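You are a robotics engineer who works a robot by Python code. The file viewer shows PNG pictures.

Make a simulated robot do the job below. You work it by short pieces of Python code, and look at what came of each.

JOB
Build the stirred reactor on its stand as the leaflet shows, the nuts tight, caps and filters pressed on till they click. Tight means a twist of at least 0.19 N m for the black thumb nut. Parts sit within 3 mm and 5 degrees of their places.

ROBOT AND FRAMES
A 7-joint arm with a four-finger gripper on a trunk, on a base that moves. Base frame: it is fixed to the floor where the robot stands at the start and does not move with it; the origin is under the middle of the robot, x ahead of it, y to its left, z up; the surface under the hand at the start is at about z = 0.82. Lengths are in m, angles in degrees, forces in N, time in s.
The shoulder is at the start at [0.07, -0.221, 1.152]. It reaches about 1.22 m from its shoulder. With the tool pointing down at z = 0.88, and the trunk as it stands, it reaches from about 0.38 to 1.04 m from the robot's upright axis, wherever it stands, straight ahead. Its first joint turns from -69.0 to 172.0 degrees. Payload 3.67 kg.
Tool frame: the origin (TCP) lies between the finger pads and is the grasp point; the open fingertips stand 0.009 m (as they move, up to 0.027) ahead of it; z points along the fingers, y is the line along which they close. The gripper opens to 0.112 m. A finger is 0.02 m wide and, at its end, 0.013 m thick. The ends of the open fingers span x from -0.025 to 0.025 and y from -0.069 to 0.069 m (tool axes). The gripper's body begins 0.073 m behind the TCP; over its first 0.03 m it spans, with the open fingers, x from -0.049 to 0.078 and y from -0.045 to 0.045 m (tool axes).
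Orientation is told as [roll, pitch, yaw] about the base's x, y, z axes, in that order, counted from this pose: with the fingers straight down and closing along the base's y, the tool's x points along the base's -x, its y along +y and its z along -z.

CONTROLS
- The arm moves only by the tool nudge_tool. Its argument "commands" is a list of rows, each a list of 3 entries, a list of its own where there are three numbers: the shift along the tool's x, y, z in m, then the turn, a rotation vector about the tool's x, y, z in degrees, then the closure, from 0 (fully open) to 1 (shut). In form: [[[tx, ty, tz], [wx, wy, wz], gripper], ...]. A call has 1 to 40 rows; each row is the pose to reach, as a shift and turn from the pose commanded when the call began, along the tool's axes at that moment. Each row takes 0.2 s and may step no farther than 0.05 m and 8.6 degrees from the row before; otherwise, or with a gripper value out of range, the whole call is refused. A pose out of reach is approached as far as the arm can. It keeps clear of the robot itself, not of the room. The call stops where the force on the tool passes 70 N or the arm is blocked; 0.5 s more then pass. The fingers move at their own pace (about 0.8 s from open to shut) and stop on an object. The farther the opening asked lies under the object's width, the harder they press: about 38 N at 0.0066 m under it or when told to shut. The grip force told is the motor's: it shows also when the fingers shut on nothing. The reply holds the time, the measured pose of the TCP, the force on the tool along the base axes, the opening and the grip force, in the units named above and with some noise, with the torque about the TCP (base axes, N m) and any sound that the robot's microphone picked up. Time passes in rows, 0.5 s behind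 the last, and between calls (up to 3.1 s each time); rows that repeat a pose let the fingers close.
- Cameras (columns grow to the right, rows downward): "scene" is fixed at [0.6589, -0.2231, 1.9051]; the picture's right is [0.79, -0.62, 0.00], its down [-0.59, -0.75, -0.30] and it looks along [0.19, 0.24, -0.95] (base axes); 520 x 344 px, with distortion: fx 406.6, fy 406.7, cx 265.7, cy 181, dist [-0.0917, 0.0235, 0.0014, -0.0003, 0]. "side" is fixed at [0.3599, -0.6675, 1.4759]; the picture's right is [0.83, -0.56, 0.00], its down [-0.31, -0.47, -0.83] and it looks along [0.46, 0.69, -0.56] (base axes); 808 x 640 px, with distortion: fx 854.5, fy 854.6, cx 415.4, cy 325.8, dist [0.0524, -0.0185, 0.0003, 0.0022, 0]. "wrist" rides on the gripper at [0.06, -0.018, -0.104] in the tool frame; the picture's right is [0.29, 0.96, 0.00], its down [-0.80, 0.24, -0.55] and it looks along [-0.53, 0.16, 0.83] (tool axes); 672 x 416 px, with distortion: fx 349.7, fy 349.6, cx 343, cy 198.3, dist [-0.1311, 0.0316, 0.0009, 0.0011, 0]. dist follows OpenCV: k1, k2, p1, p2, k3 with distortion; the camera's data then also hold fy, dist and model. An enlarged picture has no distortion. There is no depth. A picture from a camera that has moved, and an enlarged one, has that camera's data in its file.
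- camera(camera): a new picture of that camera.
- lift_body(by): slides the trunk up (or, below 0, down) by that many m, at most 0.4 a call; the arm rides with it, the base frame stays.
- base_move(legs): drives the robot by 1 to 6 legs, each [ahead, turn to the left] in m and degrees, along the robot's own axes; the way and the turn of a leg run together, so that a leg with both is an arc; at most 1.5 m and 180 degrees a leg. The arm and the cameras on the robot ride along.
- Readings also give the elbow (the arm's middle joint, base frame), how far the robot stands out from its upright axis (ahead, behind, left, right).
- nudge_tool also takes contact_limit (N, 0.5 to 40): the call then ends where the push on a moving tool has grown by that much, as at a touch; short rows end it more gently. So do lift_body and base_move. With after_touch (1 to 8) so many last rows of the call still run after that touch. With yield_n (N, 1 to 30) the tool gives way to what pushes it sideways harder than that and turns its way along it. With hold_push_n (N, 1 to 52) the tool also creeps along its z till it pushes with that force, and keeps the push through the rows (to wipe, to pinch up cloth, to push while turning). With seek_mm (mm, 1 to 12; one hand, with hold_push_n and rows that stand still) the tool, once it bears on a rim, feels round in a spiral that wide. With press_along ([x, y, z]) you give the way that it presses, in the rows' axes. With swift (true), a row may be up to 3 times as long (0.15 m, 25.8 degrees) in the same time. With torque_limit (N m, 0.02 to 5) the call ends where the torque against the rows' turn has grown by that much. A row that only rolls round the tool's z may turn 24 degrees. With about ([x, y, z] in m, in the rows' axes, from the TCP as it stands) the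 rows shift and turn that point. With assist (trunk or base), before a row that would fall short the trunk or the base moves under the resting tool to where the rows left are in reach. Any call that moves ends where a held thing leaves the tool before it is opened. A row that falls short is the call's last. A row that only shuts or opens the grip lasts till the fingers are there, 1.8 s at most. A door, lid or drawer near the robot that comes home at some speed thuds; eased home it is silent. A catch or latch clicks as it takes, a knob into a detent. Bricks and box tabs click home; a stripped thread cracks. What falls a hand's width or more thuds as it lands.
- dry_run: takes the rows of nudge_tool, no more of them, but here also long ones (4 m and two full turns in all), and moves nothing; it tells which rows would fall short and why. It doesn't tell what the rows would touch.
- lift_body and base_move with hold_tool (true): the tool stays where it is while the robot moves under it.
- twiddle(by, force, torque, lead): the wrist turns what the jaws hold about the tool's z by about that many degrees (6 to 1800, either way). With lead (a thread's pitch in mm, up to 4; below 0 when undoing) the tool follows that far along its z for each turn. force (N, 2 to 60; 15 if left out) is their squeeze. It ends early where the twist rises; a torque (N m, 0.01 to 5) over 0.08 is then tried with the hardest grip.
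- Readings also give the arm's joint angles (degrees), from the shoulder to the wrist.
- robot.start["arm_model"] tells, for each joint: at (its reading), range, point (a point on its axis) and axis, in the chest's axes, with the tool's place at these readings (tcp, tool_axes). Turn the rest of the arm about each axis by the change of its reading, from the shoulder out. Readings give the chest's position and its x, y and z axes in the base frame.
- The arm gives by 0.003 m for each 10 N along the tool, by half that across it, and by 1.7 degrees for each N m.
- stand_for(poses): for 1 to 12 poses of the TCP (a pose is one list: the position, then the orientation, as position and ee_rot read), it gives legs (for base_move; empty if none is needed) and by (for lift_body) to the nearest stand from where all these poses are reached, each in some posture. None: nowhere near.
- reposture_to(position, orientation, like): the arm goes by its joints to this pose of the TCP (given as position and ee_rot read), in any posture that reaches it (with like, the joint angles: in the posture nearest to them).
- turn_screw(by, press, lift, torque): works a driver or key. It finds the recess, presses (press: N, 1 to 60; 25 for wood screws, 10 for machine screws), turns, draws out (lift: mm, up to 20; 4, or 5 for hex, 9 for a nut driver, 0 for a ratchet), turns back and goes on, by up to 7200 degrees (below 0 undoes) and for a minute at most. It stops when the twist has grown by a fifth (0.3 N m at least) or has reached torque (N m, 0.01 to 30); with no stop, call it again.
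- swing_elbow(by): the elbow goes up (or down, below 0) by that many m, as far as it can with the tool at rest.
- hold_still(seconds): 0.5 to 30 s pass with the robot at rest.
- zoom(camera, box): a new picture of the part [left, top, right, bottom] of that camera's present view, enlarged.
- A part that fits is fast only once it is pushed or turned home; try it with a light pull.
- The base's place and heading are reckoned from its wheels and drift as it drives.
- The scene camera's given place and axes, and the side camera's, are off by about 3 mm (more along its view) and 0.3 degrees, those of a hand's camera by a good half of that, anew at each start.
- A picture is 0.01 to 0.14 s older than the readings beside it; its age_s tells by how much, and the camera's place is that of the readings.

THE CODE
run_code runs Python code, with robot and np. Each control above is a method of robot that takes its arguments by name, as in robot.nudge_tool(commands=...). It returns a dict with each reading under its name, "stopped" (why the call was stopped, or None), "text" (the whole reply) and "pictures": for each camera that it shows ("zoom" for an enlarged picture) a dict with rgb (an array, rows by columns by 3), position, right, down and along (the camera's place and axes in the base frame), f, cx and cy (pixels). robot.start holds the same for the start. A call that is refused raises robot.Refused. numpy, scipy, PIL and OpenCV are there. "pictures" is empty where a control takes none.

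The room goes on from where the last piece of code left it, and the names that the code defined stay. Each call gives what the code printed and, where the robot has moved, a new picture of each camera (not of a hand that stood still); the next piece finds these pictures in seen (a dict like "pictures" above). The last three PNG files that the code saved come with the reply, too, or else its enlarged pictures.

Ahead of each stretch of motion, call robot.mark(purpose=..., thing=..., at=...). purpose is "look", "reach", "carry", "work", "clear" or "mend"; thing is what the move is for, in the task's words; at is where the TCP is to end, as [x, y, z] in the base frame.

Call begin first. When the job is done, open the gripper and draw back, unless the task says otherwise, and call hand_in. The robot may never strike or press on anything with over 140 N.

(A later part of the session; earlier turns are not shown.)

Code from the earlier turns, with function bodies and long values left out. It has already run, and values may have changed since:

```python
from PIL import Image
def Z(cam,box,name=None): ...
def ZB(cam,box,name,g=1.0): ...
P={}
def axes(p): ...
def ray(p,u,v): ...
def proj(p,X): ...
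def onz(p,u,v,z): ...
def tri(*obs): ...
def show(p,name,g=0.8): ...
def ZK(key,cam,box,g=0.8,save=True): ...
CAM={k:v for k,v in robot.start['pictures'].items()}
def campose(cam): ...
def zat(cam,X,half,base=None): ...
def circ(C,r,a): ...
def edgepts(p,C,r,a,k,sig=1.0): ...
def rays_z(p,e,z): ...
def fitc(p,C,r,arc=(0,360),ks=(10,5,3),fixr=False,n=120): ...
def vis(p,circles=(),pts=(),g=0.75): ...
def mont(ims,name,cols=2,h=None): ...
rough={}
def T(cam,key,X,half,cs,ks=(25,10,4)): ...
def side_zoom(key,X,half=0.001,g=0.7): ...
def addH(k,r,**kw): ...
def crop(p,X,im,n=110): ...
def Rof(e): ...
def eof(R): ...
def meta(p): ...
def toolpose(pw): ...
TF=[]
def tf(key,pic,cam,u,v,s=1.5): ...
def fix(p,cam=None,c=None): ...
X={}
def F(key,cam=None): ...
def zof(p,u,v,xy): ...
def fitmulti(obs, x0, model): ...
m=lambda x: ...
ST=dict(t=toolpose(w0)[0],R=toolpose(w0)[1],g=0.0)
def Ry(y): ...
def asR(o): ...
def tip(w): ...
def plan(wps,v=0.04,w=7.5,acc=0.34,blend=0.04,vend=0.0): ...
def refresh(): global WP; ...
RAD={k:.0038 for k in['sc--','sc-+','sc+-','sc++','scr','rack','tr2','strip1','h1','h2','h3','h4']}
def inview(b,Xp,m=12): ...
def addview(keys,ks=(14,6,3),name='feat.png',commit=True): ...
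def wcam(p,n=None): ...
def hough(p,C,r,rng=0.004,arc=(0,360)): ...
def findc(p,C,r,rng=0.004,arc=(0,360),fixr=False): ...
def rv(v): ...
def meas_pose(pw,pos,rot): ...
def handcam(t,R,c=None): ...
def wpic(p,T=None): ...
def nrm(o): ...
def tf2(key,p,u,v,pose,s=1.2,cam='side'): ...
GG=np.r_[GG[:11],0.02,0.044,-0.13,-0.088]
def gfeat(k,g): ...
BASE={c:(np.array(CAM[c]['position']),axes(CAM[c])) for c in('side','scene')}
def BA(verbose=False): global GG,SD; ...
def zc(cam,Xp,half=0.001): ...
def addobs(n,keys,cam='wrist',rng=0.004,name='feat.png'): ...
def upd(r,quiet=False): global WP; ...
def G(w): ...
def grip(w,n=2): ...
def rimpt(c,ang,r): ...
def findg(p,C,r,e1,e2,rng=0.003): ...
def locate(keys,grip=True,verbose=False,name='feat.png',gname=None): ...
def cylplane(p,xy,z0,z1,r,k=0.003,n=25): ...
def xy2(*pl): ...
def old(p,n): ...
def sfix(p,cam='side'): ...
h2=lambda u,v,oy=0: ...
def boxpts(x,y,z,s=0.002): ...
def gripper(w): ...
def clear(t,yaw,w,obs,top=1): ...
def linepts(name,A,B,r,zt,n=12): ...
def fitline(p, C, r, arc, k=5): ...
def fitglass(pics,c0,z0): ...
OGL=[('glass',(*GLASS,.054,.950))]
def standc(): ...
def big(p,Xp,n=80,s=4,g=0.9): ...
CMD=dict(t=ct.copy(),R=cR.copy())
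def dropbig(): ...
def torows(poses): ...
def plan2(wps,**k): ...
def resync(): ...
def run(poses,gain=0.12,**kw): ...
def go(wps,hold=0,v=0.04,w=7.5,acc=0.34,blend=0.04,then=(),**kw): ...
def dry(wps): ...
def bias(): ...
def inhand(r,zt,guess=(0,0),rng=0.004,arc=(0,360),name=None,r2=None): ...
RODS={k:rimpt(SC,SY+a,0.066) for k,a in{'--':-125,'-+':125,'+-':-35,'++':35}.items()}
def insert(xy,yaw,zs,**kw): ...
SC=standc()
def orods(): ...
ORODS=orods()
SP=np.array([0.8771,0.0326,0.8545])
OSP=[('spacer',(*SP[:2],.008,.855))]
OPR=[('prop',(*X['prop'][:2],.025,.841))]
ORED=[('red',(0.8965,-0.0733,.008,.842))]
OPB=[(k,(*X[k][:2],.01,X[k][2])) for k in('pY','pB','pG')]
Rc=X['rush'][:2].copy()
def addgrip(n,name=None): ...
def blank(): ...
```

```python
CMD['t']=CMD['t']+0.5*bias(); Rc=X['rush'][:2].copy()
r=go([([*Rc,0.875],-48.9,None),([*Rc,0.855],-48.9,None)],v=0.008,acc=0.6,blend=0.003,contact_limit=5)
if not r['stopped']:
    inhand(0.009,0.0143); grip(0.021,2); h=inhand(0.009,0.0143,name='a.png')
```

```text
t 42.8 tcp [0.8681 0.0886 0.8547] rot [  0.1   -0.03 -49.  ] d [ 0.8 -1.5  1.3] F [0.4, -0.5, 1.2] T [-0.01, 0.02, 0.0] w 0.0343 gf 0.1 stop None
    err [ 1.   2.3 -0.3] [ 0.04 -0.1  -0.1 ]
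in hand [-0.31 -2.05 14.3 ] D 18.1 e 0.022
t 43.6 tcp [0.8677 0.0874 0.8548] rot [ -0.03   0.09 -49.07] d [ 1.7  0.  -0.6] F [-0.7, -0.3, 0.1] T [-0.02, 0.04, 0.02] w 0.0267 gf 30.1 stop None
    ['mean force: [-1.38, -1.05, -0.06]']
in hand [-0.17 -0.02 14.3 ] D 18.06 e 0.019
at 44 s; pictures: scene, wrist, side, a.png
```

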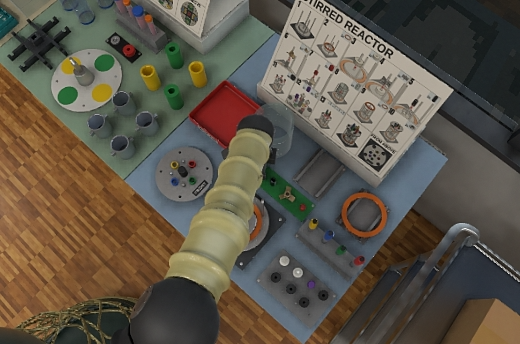

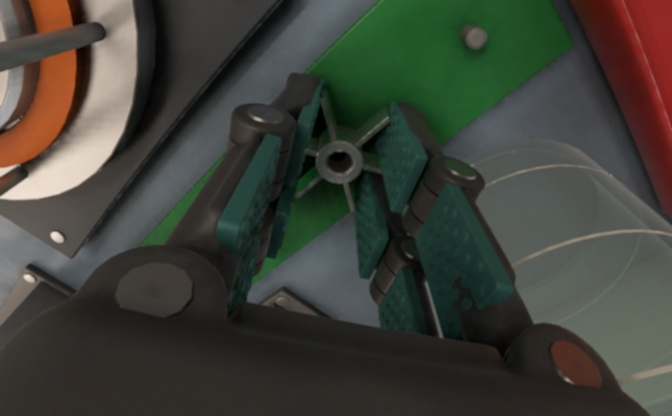

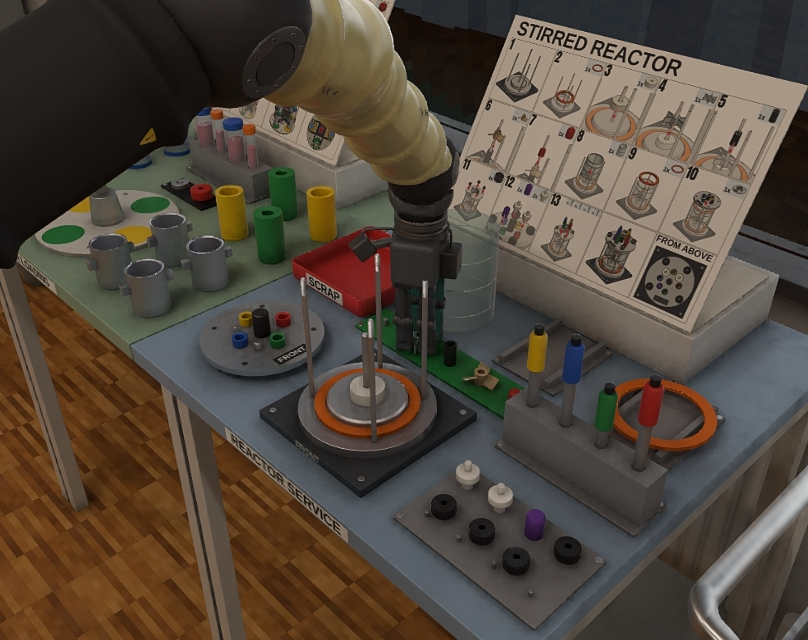

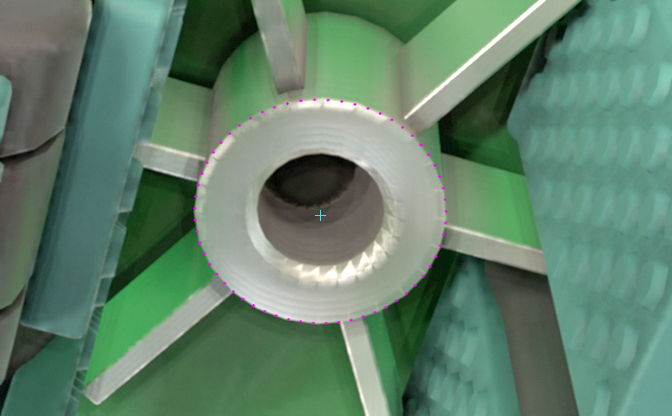

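```python
RL=[]
_upd=upd
def upd(r,quiet=False):
    RL.append({k:v for k,v in r.items() if k!='pictures'}); _upd(r,quiet); return r
print(ST['r']['text'])
robot.mark(purpose='carry',thing='six-blade impeller',at=[*SC,0.90])
t=CMD['t']
go([([t[0]-0.0005,t[1]-0.001,0.88],-48.9,None),([t[0]-0.003,t[1]-0.002,0.98],-48.9,None),([t[0]-0.012,t[1]-0.008,1.068],-62,None),([*SC,1.068],-105,None),([*SC,1.0],-108.9,None),([*SC,0.979],-108.9,None)],hold=1,blend=0.03,acc=0.2)
print(ST['r']['text'])
n=locate(['t-+','t++','n1','n2','prop','strip1'],name='feat.png'); SC=standc()
h=inhand(0.009,0.0143); print('off',(ST['t']+ST['R']@[h[0],h[1],0.03]-np.r_[SC,0.9415])*1000,'bias',bias()*1000)
```

```text
time: 43.6
position: [0.8668, 0.0874, 0.8551]
ee_rot: [-0.1, 0.1, -49.1]
contact_force: [-0.7, -0.3, 0.1]
mean force: [-1.38, -1.05, -0.06]
ft_torque: [-0.02, 0.04, 0.02]
width: 0.0267
grip_force: 30.1
joint angles: [115.0, -4.8, 31.6, 70.5, -33.9, -52.8, 89.9]
elbow: [0.5515, -0.1575, 1.3415]
joints allow a turn about the tool's z of: [100.0, -270.0]
trunk travel left (down, up): [-0.6, 0.24]
robot x, y, heading: [0.0018, 0.0009, 0.1]
stands out: [0.937, 0.28, 0.3, 0.3]
chest position: [-0.0002, -0.0009, 1.1534]
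chest axes: [[1.0, -0.0001, -0.0001], [0.0001, 1.0, 0.0002], [0.0001, -0.0002, 1.0]]
t 47.6 tcp [ 0.7384 -0.0001  0.9792] rot [  -0.04    0.08 -108.71] d [-0.1  0.5 -1.1] F [-0.2, 0.3, 0.0] T [0.01, 0.0, 0.0] w 0.0267 gf 30.1 stop None
    err [ 1.1 -1.2  0.2] [0.09 0.01 0.19]
time: 47.6
position: [0.7385, -0.0003, 0.9797]
ee_rot: [0.0, 0.1, -108.7]
contact_force: [-0.2, 0.3, 0.0]
ft_torque: [0.01, 0.0, 0.0]
width: 0.0267
grip_force: 30.1
joint angles: [139.8, -3.6, 21.8, 99.0, -16.5, -43.2, 140.0]
elbow: [0.4296, -0.1754, 1.5285]
joints allow a turn about the tool's z of: [50.0, -350.0]
trunk travel left (down, up): [-0.6, 0.24]
robot x, y, heading: [0.0018, 0.0009, 0.1]
stands out: [0.808, 0.28, 0.3, 0.3]
chest position: [-0.0003, -0.0008, 1.153]
chest axes: [[1.0, 0.0, -0.0001], [0.0, 1.0, 0.0001], [0.0001, -0.0001, 1.0]]
t-+ [ 0.19 -0.13  0.  ] 4.0 0.008 True | t++ [ 0.42 -0.2   0.  ] 4.0 0.016 True | n1 [-0.08 -0.33  0.  ] 7.2 0.071 False | n2 [-0.04 -0.5   0.  ] 7.2 0.051 True | prop [ 0.3  -0.33  0.  ] 18.1 0.033 True | strip1 [ 0.29 -0.44  0.  ] 7.7 0.041 True | 
cost 46.5 n 162 wrist [ 1.7697 -0.3602  0.5836] [-0.2072 -0.0705 -0.0993] sd [0.11 0.36 0.57]
plate screw [ 0.8375 -0.1219  0.8258] pose errs {7: [np.float64(-0.2), np.float64(-0.5), np.float64(-0.1)], 8: [np.float64(-0.0), np.float64(0.5), np.float64(0.1)], 9: [np.float64(-0.3), np.float64(0.2), np.float64(-0.0)], 10: [np.float64(-0.2), np.float64(0.1), np.float64(-0.2)]}
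tool [0.7382 0.0001 0.979 ] [  -0.03    0.09 -108.67]
in hand [ 0.17  0.02 14.3 ] D 17.71 e 0.069
off [ 0.8413 -0.856   7.4706] bias [ 0.7304 -0.9284 -0.0487]
at 48 s; pictures: scene, wrist, side, feat.png
```

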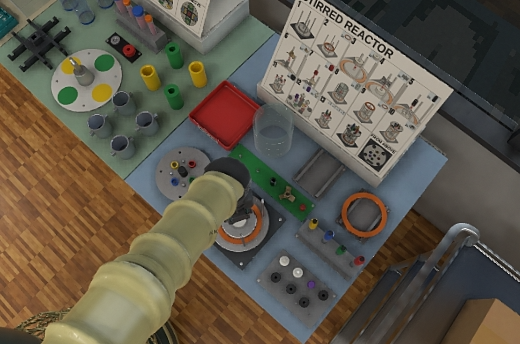

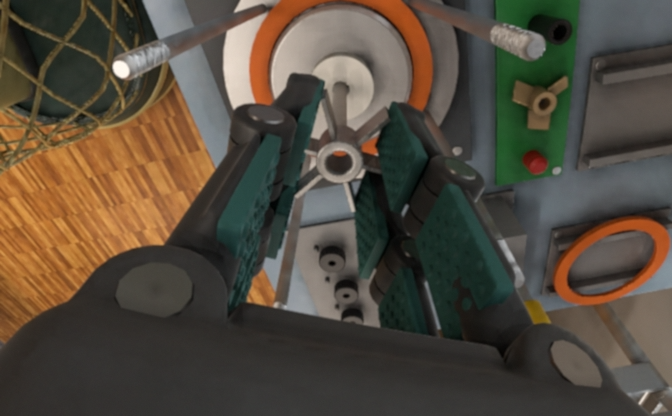

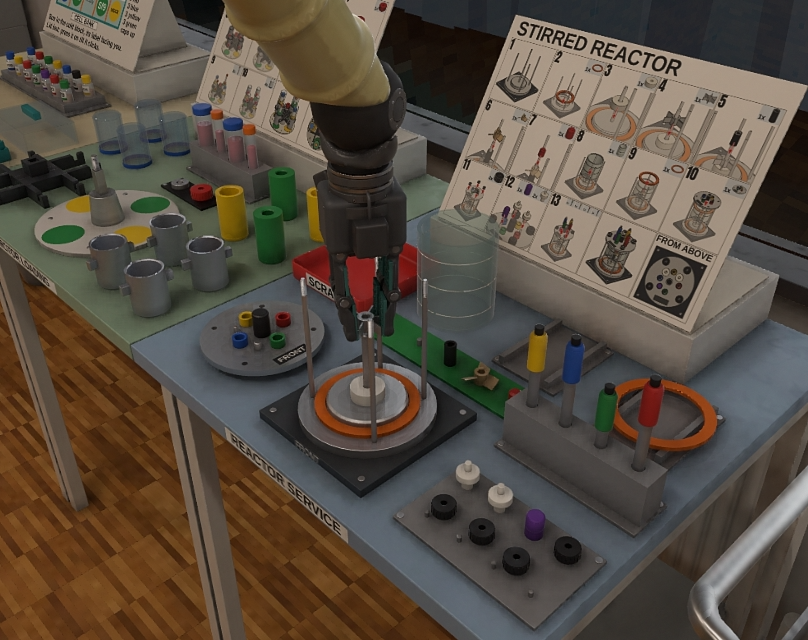

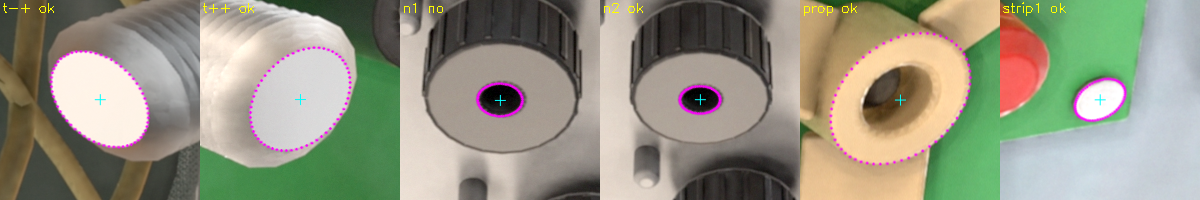

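```python
CMD['t']=CMD['t']+0.3*bias()
insert(SC,-108.9,[0.976,0.9735,0.971,0.968,0.964,0.955,0.935,0.915,0.904,0.9],contact_limit=8)
```

```text
t 51.6 tcp [0.7373 0.0014 0.9003] rot [  -0.04   -0.02 -108.69] d [ 1.2 -0.5  0.9] F [0.2, 0.1, 0.4] T [0.0, -0.01, -0.01] w 0.0267 gf 29.0 stop None
    err [-0.2  0.2  0.3] [-0.01  0.04  0.21]
at 52 s; pictures: scene, wrist, side
```

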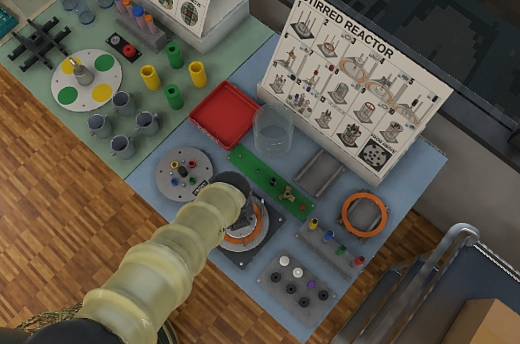

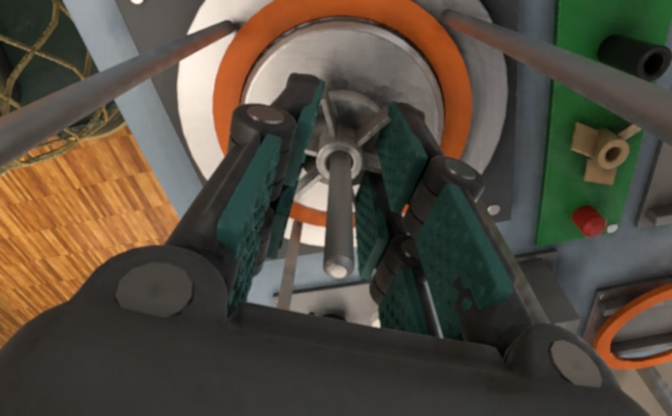

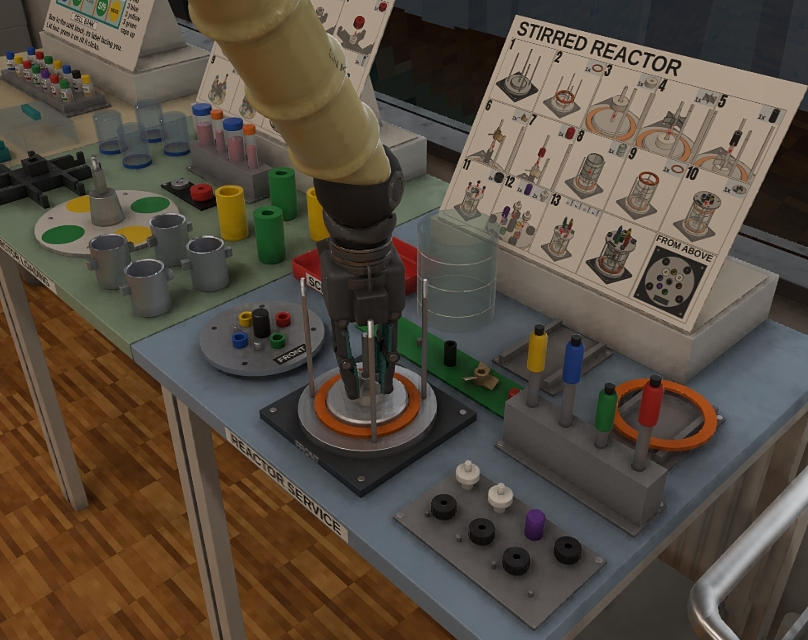

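```python
p=zc('wrist',np.r_[SC,0.9415],0.006)
for z in(0.940,0.9415,0.943): print(findc(p,np.r_[SC,z],0.0025,0.002))
robot.mark(purpose='clear',thing='six-blade impeller',at=[*SC,1.065])
grip(0.034,1)
robot.mark(purpose='reach',thing='black spacer sleeve',at=[*SP[:2],0.865])
go([([*SC,0.98],-108.9,None),([*SC,1.062],-106,G(0.03)),([SP[0]-0.005,SP[1],1.062],-88,G(0.026)),([*SP[:2],0.98],-82,None),([*SP[:2],0.892],-82,None)],hold=1,blend=0.03,acc=0.25)
RAD['spacer']=0.008; rough['spacer']=SP.copy()
n=locate(['prop','strip1','sc+-','rack','sc++'],name=None)
p=zc('wrist',SP,0.012); C,r,e=findc(p,SP,0.0078); print(C,r,e,'bias',bias()*1000); Image.fromarray(vis(p,[(C,r)],g=0.5)).save('a.png')
```

```text
(array([ 0.737 , -0.0014,  0.94  ]), np.float64(0.0024246244957914207), np.float64(0.050547170875220836))
(array([ 0.7372, -0.0002,  0.9415]), np.float64(0.002435734530113243), np.float64(0.045954186501004926))
(array([0.7371, 0.0019, 0.943 ]), np.float64(0.002421048138283054), np.float64(0.050811219421436314))
t 52.4 tcp [0.7371 0.0009 0.9002] rot [  -0.12    0.08 -108.97] d [ 0.2 -1.1  0.1] F [-1.0, -0.4, -0.3] T [-0.03, -0.02, -0.02] w 0.0334 gf 0.1 stop None
    ['mean force: [-0.15, -0.1, 0.1]']
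t 56.0 tcp [0.8774 0.033  0.8915] rot [  0.04  -0.19 -81.89] d [-0.7  0.   0.4] F [0.1, -0.4, 0.1] T [-0.02, -0.02, -0.04] w 0.0254 gf 0.0 stop None
    err [ 0.3  0.4 -0.5] [-0.19 -0.06  0.11]
prop [-0.06 -0.44  0.  ] 18.1 0.023 True | strip1 [ 0.13 -0.64  0.  ] 7.7 0.032 True | sc+- [2.48 5.89 0.  ] 7.7 0.073 False | rack [-3.26 -0.78  0.  ] 7.6 0.131 False | 
side screws 4 [2.8 4.2]
cost 48.4 n 168 wrist [ 1.7593 -0.3613  0.6025] [-0.2086 -0.0664 -0.1008] sd [0.11 0.36 0.57]
plate screw [ 0.8375 -0.1218  0.826 ] pose errs {8: [np.float64(-0.1), np.float64(0.5), np.float64(0.2)], 9: [np.float64(-0.3), np.float64(0.2), np.float64(0.1)], 10: [np.float64(-0.2), np.float64(0.2), np.float64(-0.1)], 11: [np.float64(0.3), np.float64(-0.3), np.float64(-0.7)]}
tool [0.8776 0.0327 0.8908] [  0.02  -0.18 -81.89]
[0.877  0.0325 0.8545] 0.007853578067695571 0.04443568398452679 bias [ 0.4869  0.0924 -1.1795]
at 56 s; pictures: scene, wrist, side, a.png
```

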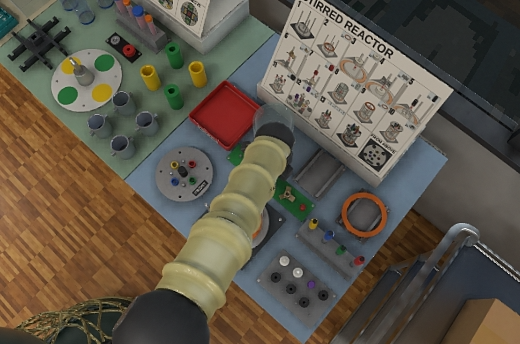

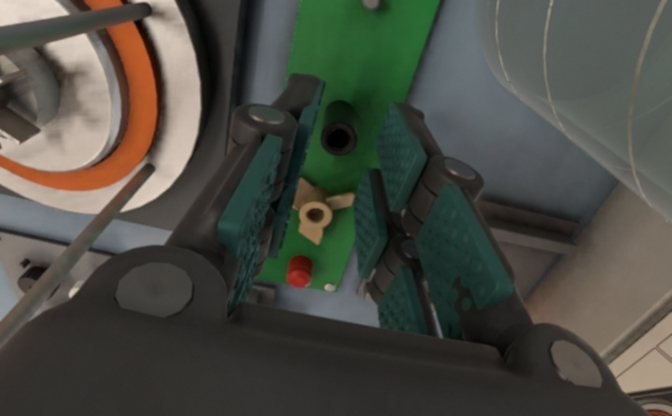

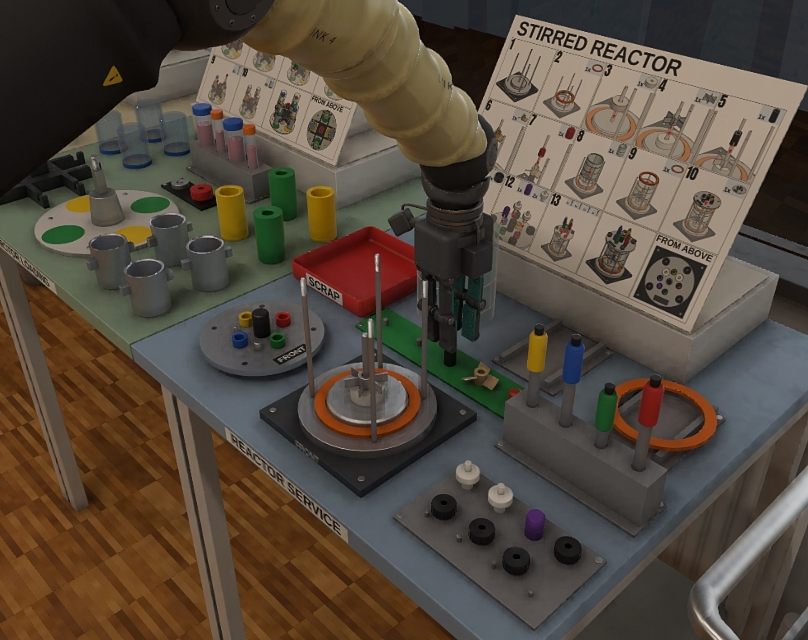

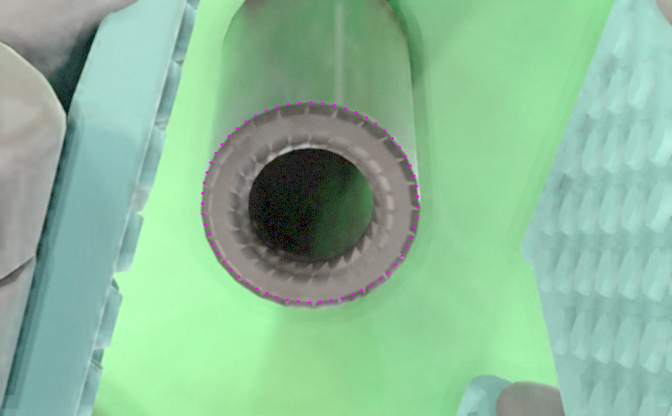

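```python
CMD['t']=CMD['t']+0.3*bias()
go([([*C[:2],0.8655],-82,None)],v=0.012,acc=0.6,then=[G(0.0075)]*2)
h=inhand(0.0078,0.011)
if 0.009<ST['w']<0.017 and ST['r']['grip_force']>10:
    robot.mark(purpose='carry',thing='black spacer sleeve',at=[*SC,0.926])
    t=CMD['t']
    go([([t[0],t[1],0.90],-82,None),([t[0]-0.004,t[1],1.0],-84,None),([t[0]-0.02,t[1]-0.004,1.078],-88,None),([*SC,1.078],-102,None),([*SC,1.01],-104,None),([*SC,0.9895],-104,None)],hold=1,blend=0.03,acc=0.2)
    n=locate(['t-+','t++','n1','n2','prop','strip1'],name=None); SC=standc()
    h=inhand(0.0078,0.011,name='a.png'); print('off',(ST['t']+ST['R']@[h[0],h[1],0.041]-np.r_[SC,0.942])*1000,'bias',bias()*1000)
```

```text
t 57.8 tcp [0.8762 0.0337 0.8659] rot [ -0.05  -0.16 -81.95] d [ 0.7 -1.8 -1.3] F [-0.2, -0.4, -0.6] T [0.03, -0.02, -0.03] w 0.0107 gf 20.5 stop None
    ['mean force: [0.29, -0.55, -0.01]']
    err [-0.7  1.3  0.4] [-0.17  0.03  0.05]
in hand [-0.46  0.34 11.  ] D 15.65 e 0.052
t 61.2 tcp [0.7394 0.001  0.9902] rot [  -0.13   -0.08 -103.95] d [-0.2 -0.3 -0.6] F [0.7, -0.2, 0.2] T [-0.04, 0.03, 0.03] w 0.0107 gf 19.0 stop None
    err [ 1.9 -0.2  0.7] [-0.05  0.15  0.05]
t-+ [1.24 0.25 0.  ] 4.0 0.007 True | t++ [0.73 0.08 0.  ] 4.0 0.025 True | n1 [0.74 0.22 0.  ] 7.1 0.07 True | n2 [0.62 0.2  0.  ] 7.2 0.045 True | prop [ 0.81 -0.17  0.  ] 18.1 0.039 True | strip1 [ 0.8  -0.22  0.  ] 7.7 0.043 True | 
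cost 51.3 n 174 wrist [ 1.7561 -0.3752  0.624 ] [-0.2159 -0.0653 -0.1047] sd [0.11 0.36 0.57]
plate screw [ 0.8375 -0.1218  0.826 ] pose errs {9: [np.float64(-0.3), np.float64(0.2), np.float64(0.1)], 10: [np.float64(-0.1), np.float64(0.2), np.float64(-0.2)], 11: [np.float64(0.3), np.float64(-0.3), np.float64(-0.7)], 12: [np.float64(-0.8), np.float64(-0.0), np.float64(0.3)]}
tool [0.7386 0.0009 0.9904] [  -0.16   -0.06 -103.89]
in hand [-0.55  0.18 11.  ] D 15.6 e 0.06
off [ 1.0121 -0.7847  7.4394] bias [ 0.927 -0.152  0.858]
at 61 s; pictures: scene, wrist, side, a.png
```

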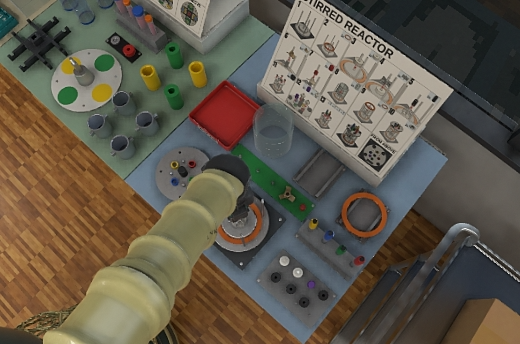

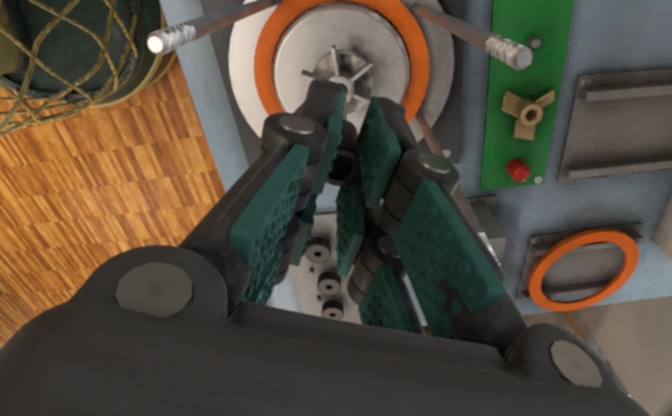

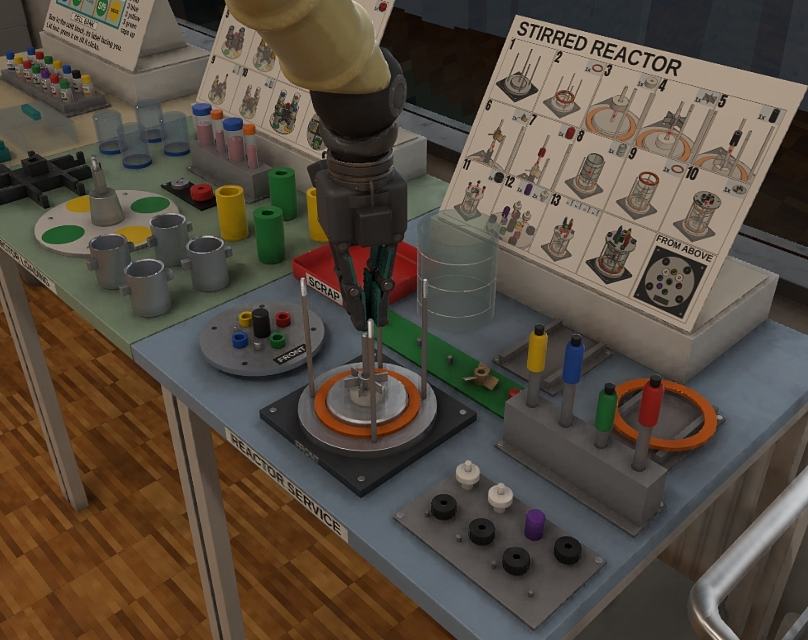

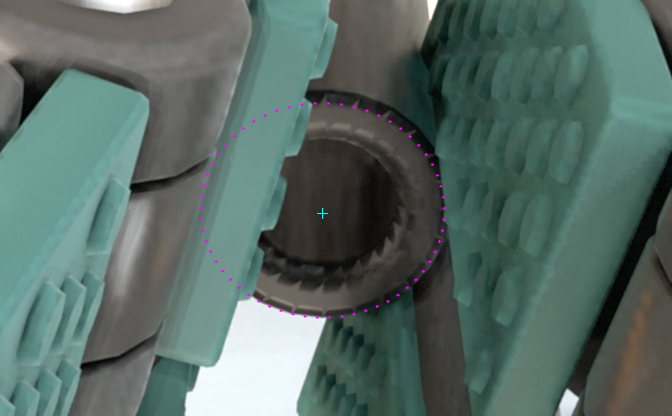

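```python
CMD['t']=CMD['t']+0.3*bias()
insert(SC,-104,[0.987,0.9845,0.982,0.979,0.975,0.966,0.945,0.932,0.927],contact_limit=8)
```

```text
t 64.5 tcp [0.738  0.002  0.9271] rot [  -0.22   -0.06 -103.91] d [ 0.6  0.2 -0.4] F [-0.2, -0.4, -0.8] T [-0.02, 0.02, 0.0] w 0.0107 gf 19.9 stop None
    err [0.5 0.9 0.1] [-0.    0.23  0.09]
at 65 s; pictures: scene, wrist, side
```

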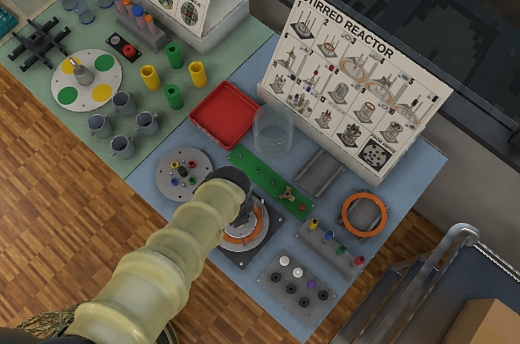

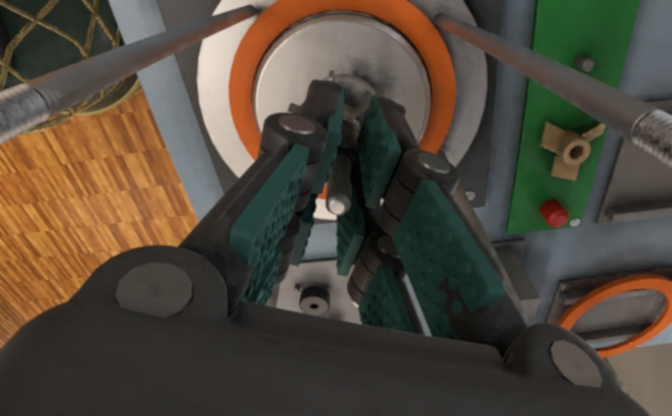

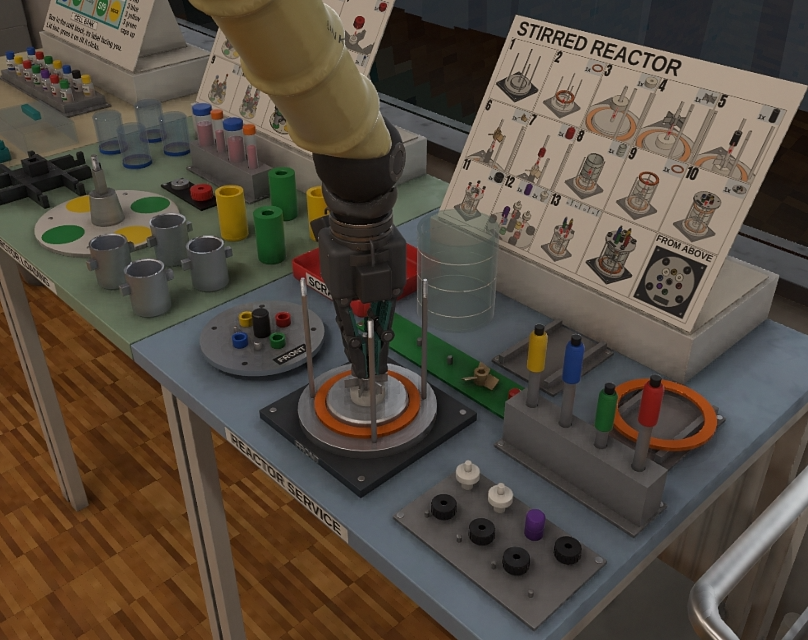

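```python
robot.mark(purpose='clear',thing='black spacer sleeve',at=[*SC,1.06])
grip(0.022,1)
PY=-109.3; Pc=X['prop'][:2]-(Ry(PY)@[0.003,0.003,0])[:2]
print(clear(np.array([*Pc,0.8535]),PY,0.052,OGL+ORED+ORODS+OPB,3))
robot.mark(purpose='reach',thing='three-blade propeller',at=[*Pc,0.8535])
go([([*SC,0.99],-104,None),([*SC,1.062],-105,G(0.03)),([Pc[0]-0.005,Pc[1],1.062],PY,G(0.048)),([*Pc,0.98],PY,G(0.052)),([*Pc,0.88],PY,None)],hold=1,blend=0.03,acc=0.25)
n=locate(['prop','strip1','sc+-','rack','sc++'],name=None)
p=zc('wrist',X['prop'],0.03); P['pr']=p; Image.fromarray(vis(p,g=0.6)).save('a.png'); print(ST['R'].T@(X['prop']-ST['t'])*1000,'bias',bias()*1000)
```

```text
t 65.1 tcp [0.7382 0.002  0.9271] rot [  -0.21   -0.05 -103.9 ] d [ 0.7  0.2 -0.4] F [0.0, -0.4, 0.3] T [-0.03, -0.01, -0.04] w 0.0219 gf 0.2 stop None
    ['mean force: [-0.07, -0.3, -0.06]']
[(np.float64(11.2), 'red'), (np.float64(28.4), 'rod+-'), (np.float64(37.7), 'glass')]
t 68.5 tcp [ 0.8829 -0.0244  0.8807] rot [  -0.06   -0.06 -109.44] d [ 1.3 -0.8  1.8] F [0.2, 0.8, 0.1] T [0.03, -0.02, 0.02] w 0.0512 gf 0.0 stop None
    err [-0.2 -2.7  0.7] [-0.03  0.08 -0.14]
prop [ 1.17 -0.32  0.  ] 18.1 0.033 True | strip1 [ 3.14 -0.24  0.  ] 7.5 0.113 False | sc+- [-0.26 -1.96  0.  ] 7.6 0.12 False | rack [ 1.01 -0.63  0.  ] 7.2 0.05 True | 
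side screws 1 [-2.4  4.8]
cost 55.9 n 177 wrist [ 1.7393 -0.4003  0.656 ] [-0.228  -0.0605 -0.1033] sd [0.11 0.36 0.57]
plate screw [ 0.8377 -0.1219  0.826 ] pose errs {10: [np.float64(-0.0), np.float64(0.2), np.float64(-0.1)], 11: [np.float64(0.4), np.float64(-0.3), np.float64(-0.7)], 12: [np.float64(-0.7), np.float64(0.0), np.float64(0.3)], 13: [np.float64(-0.9), np.float64(-0.1), np.float64(-0.6)]}
tool [ 0.882  -0.0245  0.8801] [  -0.11   -0.04 -109.44]
[ 6.0179  3.2991 39.1486] bias [-1.0669 -2.4459  0.0115]
at 69 s; pictures: scene, wrist, side, a.png
```

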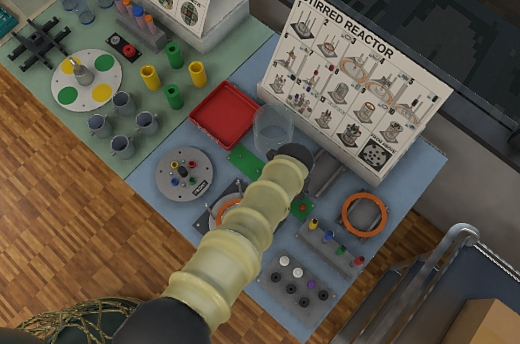

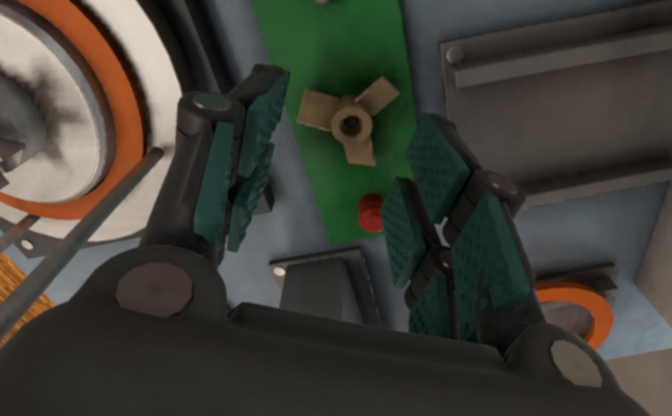

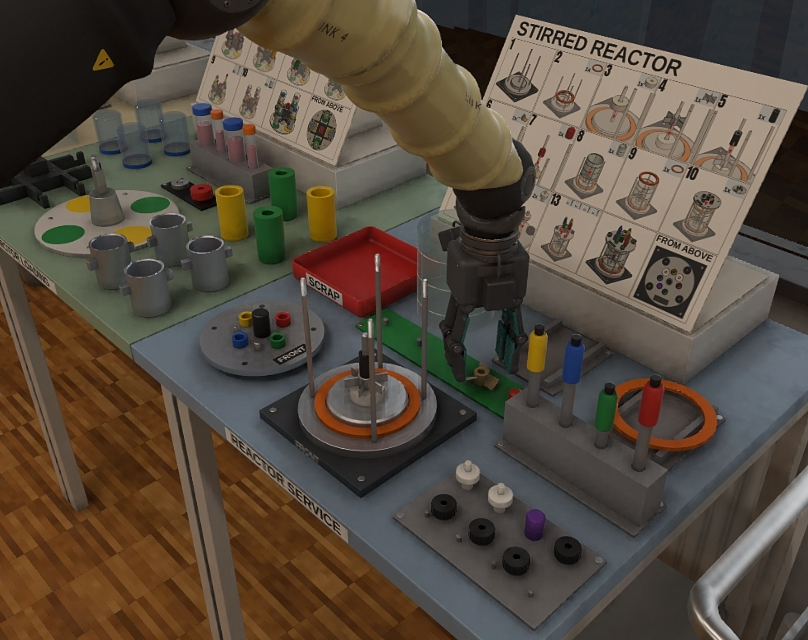

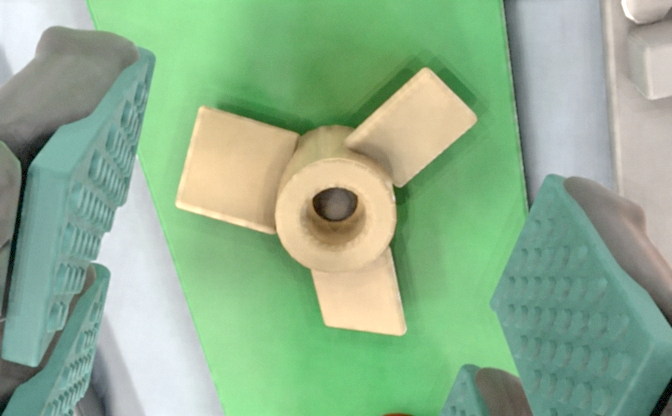

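```python
CMD['t']=CMD['t']+0.5*bias(); Pc=X['prop'][:2]-(Ry(PY)@[0.003,0.003,0])[:2]
r=go([([*Pc,0.872],PY,None),([*Pc,0.8535],PY,None)],v=0.008,acc=0.6,blend=0.003,contact_limit=5)
h=inhand(0.009,0.0127,(0.003,0.003))
if not r['stopped'] and abs(h[0]-0.003)<0.002 and abs(h[1]-0.003)<0.002:
    grip(0.0365,2); h=inhand(0.009,0.0127,(0.003,0.003))
    p=zc('wrist',X['prop'],0.03); Image.fromarray(vis(p,g=0.6)).save('a.png')
```

```text
t 70.1 tcp [ 0.8853 -0.0195  0.8537] rot [  -0.05   -0.07 -109.46] d [-0.2 -1.5  2. ] F [-0.3, 0.2, -0.6] T [-0.02, 0.01, -0.01] w 0.0512 gf 0.1 stop None
    err [2.1 2.3 0.2] [-0.05  0.08 -0.16]
in hand [ 0.56  1.9  12.7 ] D 17.97 e 0.035
at 70 s; pictures: scene, wrist, side, 335_zoom.png
```

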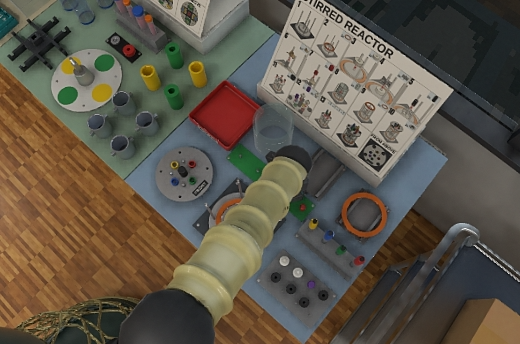

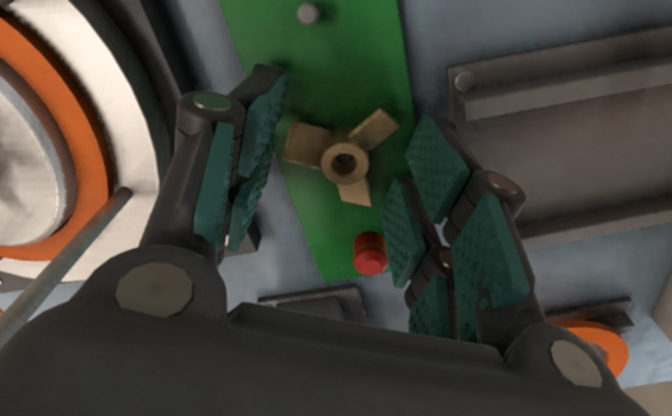

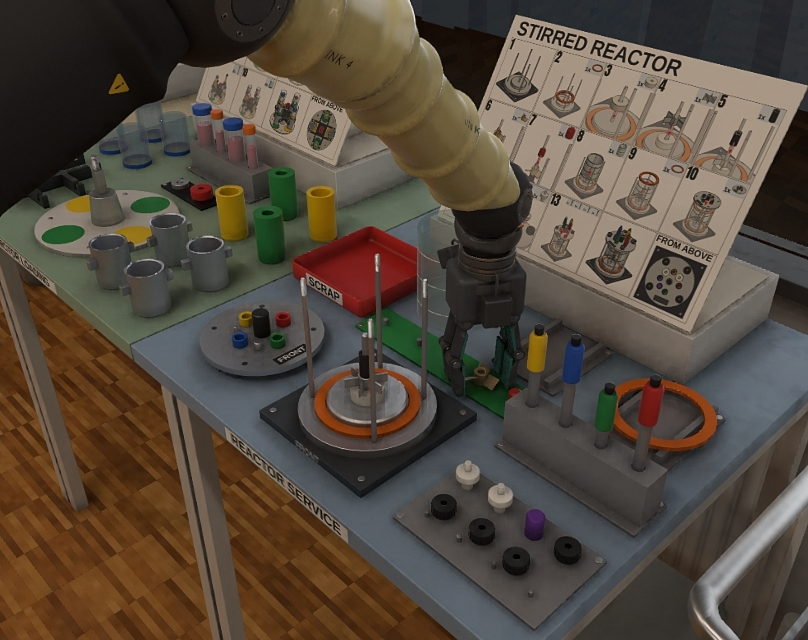

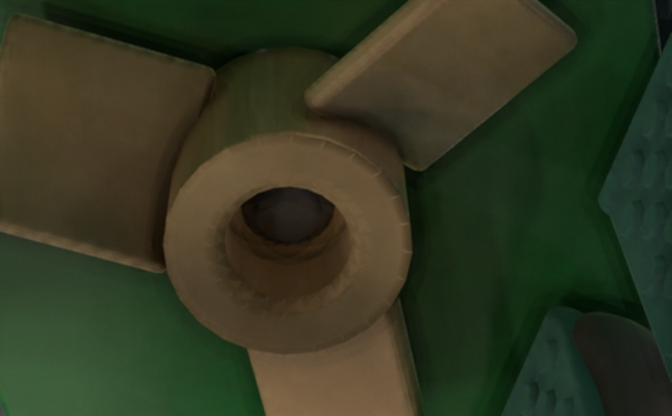

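```python
for i in range(3):
    r=robot.hold_still(seconds=0.5); upd(r); h=inhand(0.009,0.0127,(0.002,0.003))
for r in RL[-9:]: print(r['time'],r['joint angles'],r['chest position'],r['elbow'])
blank()
```

```text
t 70.7 tcp [ 0.8853 -0.0196  0.8537] rot [  -0.05   -0.06 -109.46] d [-0.1 -1.5  1.9] F [0.0, 0.0, 0.4] T [-0.01, -0.03, -0.02] w 0.0512 gf 0.1 stop None
    ['mean force: [0.0, 0.24, -0.1]']
in hand [ 0.51  1.77 12.7 ] D 18.01 e 0.032
t 71.2 tcp [ 0.8852 -0.0196  0.8538] rot [  -0.05   -0.06 -109.46] d [-0.2 -1.5  1.9] F [0.8, -0.1, 0.1] T [-0.01, -0.01, 0.0] w 0.0512 gf 0.0 stop None
    ['mean force: [0.21, 0.11, -0.03]']
in hand [ 0.58  1.78 12.7 ] D 18.03 e 0.035
t 71.7 tcp [ 0.8852 -0.0196  0.8538] rot [  -0.05   -0.06 -109.46] d [-0.2 -1.5  1.9] F [-0.1, 0.1, -0.7] T [0.02, -0.02, -0.01] w 0.0512 gf 0.1 stop None
    ['mean force: [0.37, 0.34, 0.51]']
in hand [ 0.57  1.77 12.7 ] D 18.02 e 0.034
57.8 [118.2, -4.3, 25.0, 72.8, -26.4, -50.5, 115.5] [-0.0007, 0.0006, 1.1525] [0.5421, -0.1641, 1.3683]
61.2 [140.4, -2.8, 22.8, 98.7, -17.4, -44.8, 136.0] [0.0016, 0.0005, 1.1516] [0.4253, -0.1822, 1.5275]
64.5 [135.8, -4.3, 21.4, 99.2, -18.6, -39.4, 136.9] [0.0018, 0.0002, 1.1519] [0.4552, -0.1692, 1.4989]
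65.1 [135.8, -4.3, 21.3, 99.2, -18.6, -39.4, 136.9] [0.0016, 0.0002, 1.1519] [0.4552, -0.1692, 1.4989]
68.5 [121.4, -3.5, 18.6, 75.2, -18.6, -48.9, 134.8] [0.0018, 0.0001, 1.152] [0.5303, -0.1768, 1.3911]
70.1 [119.2, -4.4, 17.9, 74.0, -18.4, -47.6, 134.7] [0.0018, 0.0002, 1.152] [0.5401, -0.1702, 1.3741]
70.7 [119.2, -4.4, 17.9, 74.0, -18.4, -47.6, 134.7] [0.0017, 0.0002, 1.152] [0.5401, -0.1702, 1.3741]
71.2 [119.2, -4.4, 17.9, 74.0, -18.4, -47.6, 134.7] [0.0017, 0.0002, 1.152] [0.5401, -0.1702, 1.3741]
71.7 [119.2, -4.4, 17.9, 74.0, -18.4, -47.6, 134.7] [0.0017, 0.0002, 1.152] [0.5401, -0.1702, 1.3741]
at 72 s; pictures: scene, wrist, side, none.png
```

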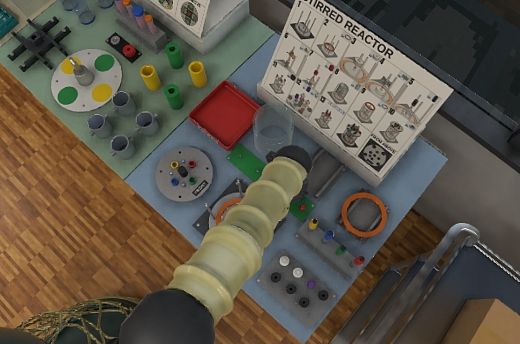

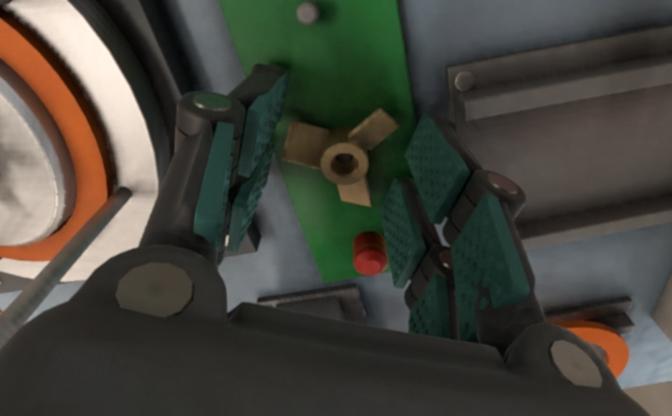

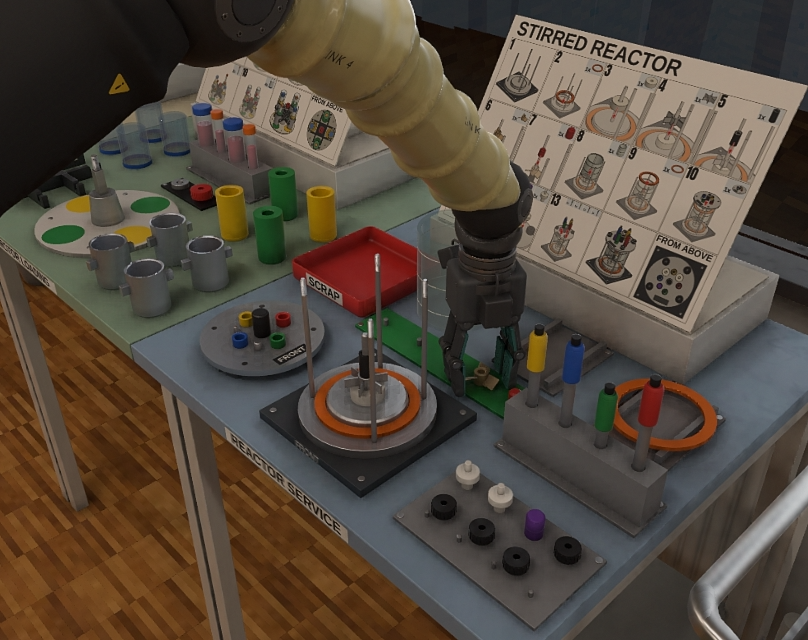

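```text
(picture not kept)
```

```python
CMD['t']=CMD['t']+0.3*bias()
p1=CMD['t']+CMD['R']@[-0.0028,-0.0012,0]
run([(p1,CMD['R'],G(0.048)),(p1,CMD['R'],G(0.0365)),(p1,CMD['R'],G(0.0365))])
h=inhand(0.009,0.0127,(0.003,0.003))
p=zc('wrist',X['prop'],0.03); Image.fromarray(vis(p,g=0.6)).save('a.png')
```

```text
t 72.5 tcp [ 0.8826 -0.0228  0.8536] rot [  -0.11    0.03 -109.39] d [0.9 0.6 0.3] F [-0.1, 1.9, 0.1] T [0.02, 0.01, 0.04] w 0.0414 gf 21.8 stop None
    ['mean force: [0.05, 1.7, -0.03]']
    err [ 0.7  0.4 -0. ] [ 0.07  0.09 -0.07]
in hand [ 2.44  2.93 12.7 ] D 18.1 e 0.023
at 73 s; pictures: scene, wrist, side, a.png
```

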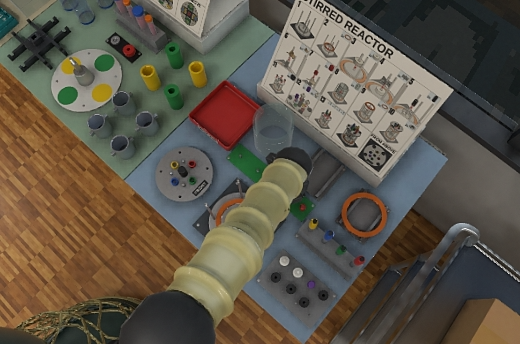

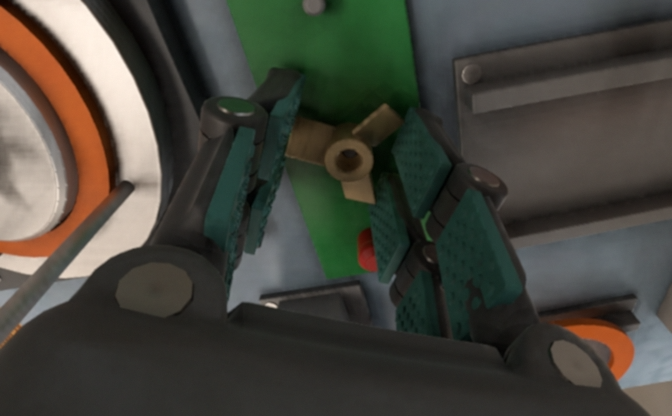

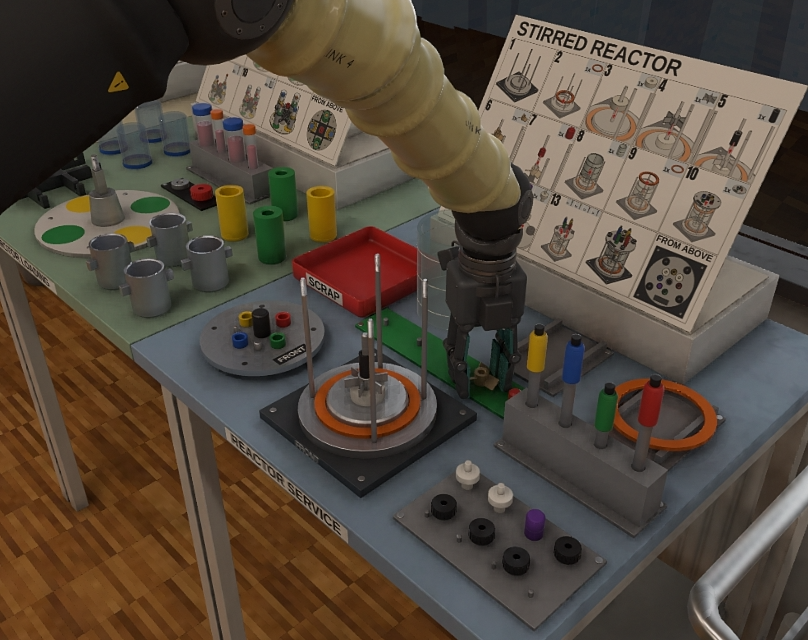

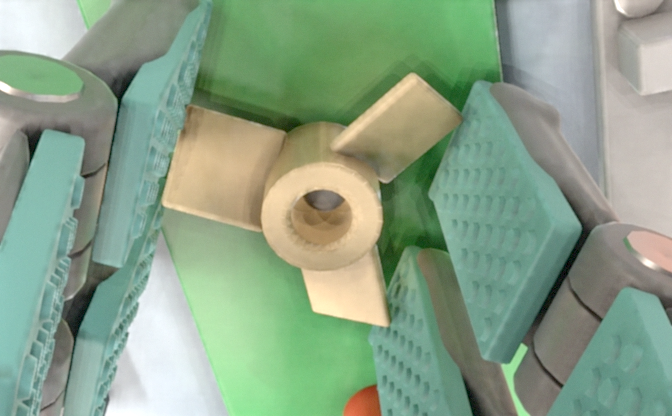

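```python
def gosoft(wps,tail=(0.006,0.004,0.003,0.002),lead=None,**kw):
    """like go, the last stretch straight down and slow"""
    p,o,g=wps[-1]; p=np.array(p,float); T=sum(tail)
    k={a:kw.pop(a) for a in('v','w','acc','blend') if a in kw}; k.setdefault('acc',0.22); k.setdefault('blend',0.03)
    ps=plan2(wps[:-1]+[(p+[0,0,T],o,g)],**k)
    for s in np.cumsum(tail): ps.append((p+[0,0,T-s],ps[-1][1],ps[-1][2]))
    return run(ps,**kw)
Q=SC-(Ry(PY)@[h[0],h[1],0])[:2]
robot.mark(purpose='carry',thing='three-blade propeller',at=[*Q,0.9445])
t=CMD['t']
gosoft([([t[0],t[1],0.89],PY,None),([t[0]-0.004,t[1],1.0],PY,None),([t[0]-0.02,t[1]+0.003,1.066],PY,None),([*Q,1.066],PY,None),([*Q,0.977],PY,None)])
n=locate(['t-+','t++','n1','n2','strip1','sc+-'],name=None); SC=standc()
h=inhand(0.009,0.0127,(0.003,0.003)); print('off',(ST['t']+ST['R']@[h[0],h[1],0.0287]-np.r_[SC,0.942])*1000,'bias',bias()*1000)
p=zc('side',ST['t']+[0,0,-0.025],0.03); Image.fromarray(vis(p,g=0.6)).save('a.png')
```

```text
t 76.8 tcp [0.7342 0.0009 0.9767] rot [  -0.09    0.05 -109.5 ] d [0.5 0.9 1.2] F [0.2, 0.3, -1.0] T [0.0, 0.02, -0.02] w 0.0414 gf 22.1 stop None
    err [ 0.2  1.  -0.3] [ 0.08  0.06 -0.2 ]
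t-+ [1.13 0.43 0.  ] 4.0 0.007 True | t++ [1.49 0.24 0.  ] 4.0 0.012 True | n1 [0.58 0.15 0.  ] 7.2 0.057 True | n2 [ 0.68 -0.07  0.  ] 7.2 0.037 True | strip1 [ 0.9  -0.09  0.  ] 7.7 0.042 True | sc+- [1.13 0.21 0.  ] 7.5 0.057 True | 
cost 61.6 n 183 wrist [ 1.7364 -0.3968  0.6852] [-0.2269 -0.0596 -0.1001] sd [0.11 0.36 0.56]
plate screw [ 0.8377 -0.1218  0.826 ] pose errs {11: [np.float64(0.4), np.float64(-0.3), np.float64(-0.6)], 12: [np.float64(-0.6), np.float64(0.1), np.float64(0.3)], 13: [np.float64(-0.9), np.float64(-0.1), np.float64(-0.6)], 14: [np.float64(-1.1), np.float64(-0.3), np.float64(-0.2)]}
tool [0.7331 0.0005 0.9764] [  -0.05    0.07 -109.41]
in hand [ 2.49  2.91 12.7 ] D 18.1 e 0.036
off [-1.1022  0.7777  5.7429] bias [-0.9043  0.5903 -0.5197]
at 77 s; pictures: scene, wrist, side, a.png
```

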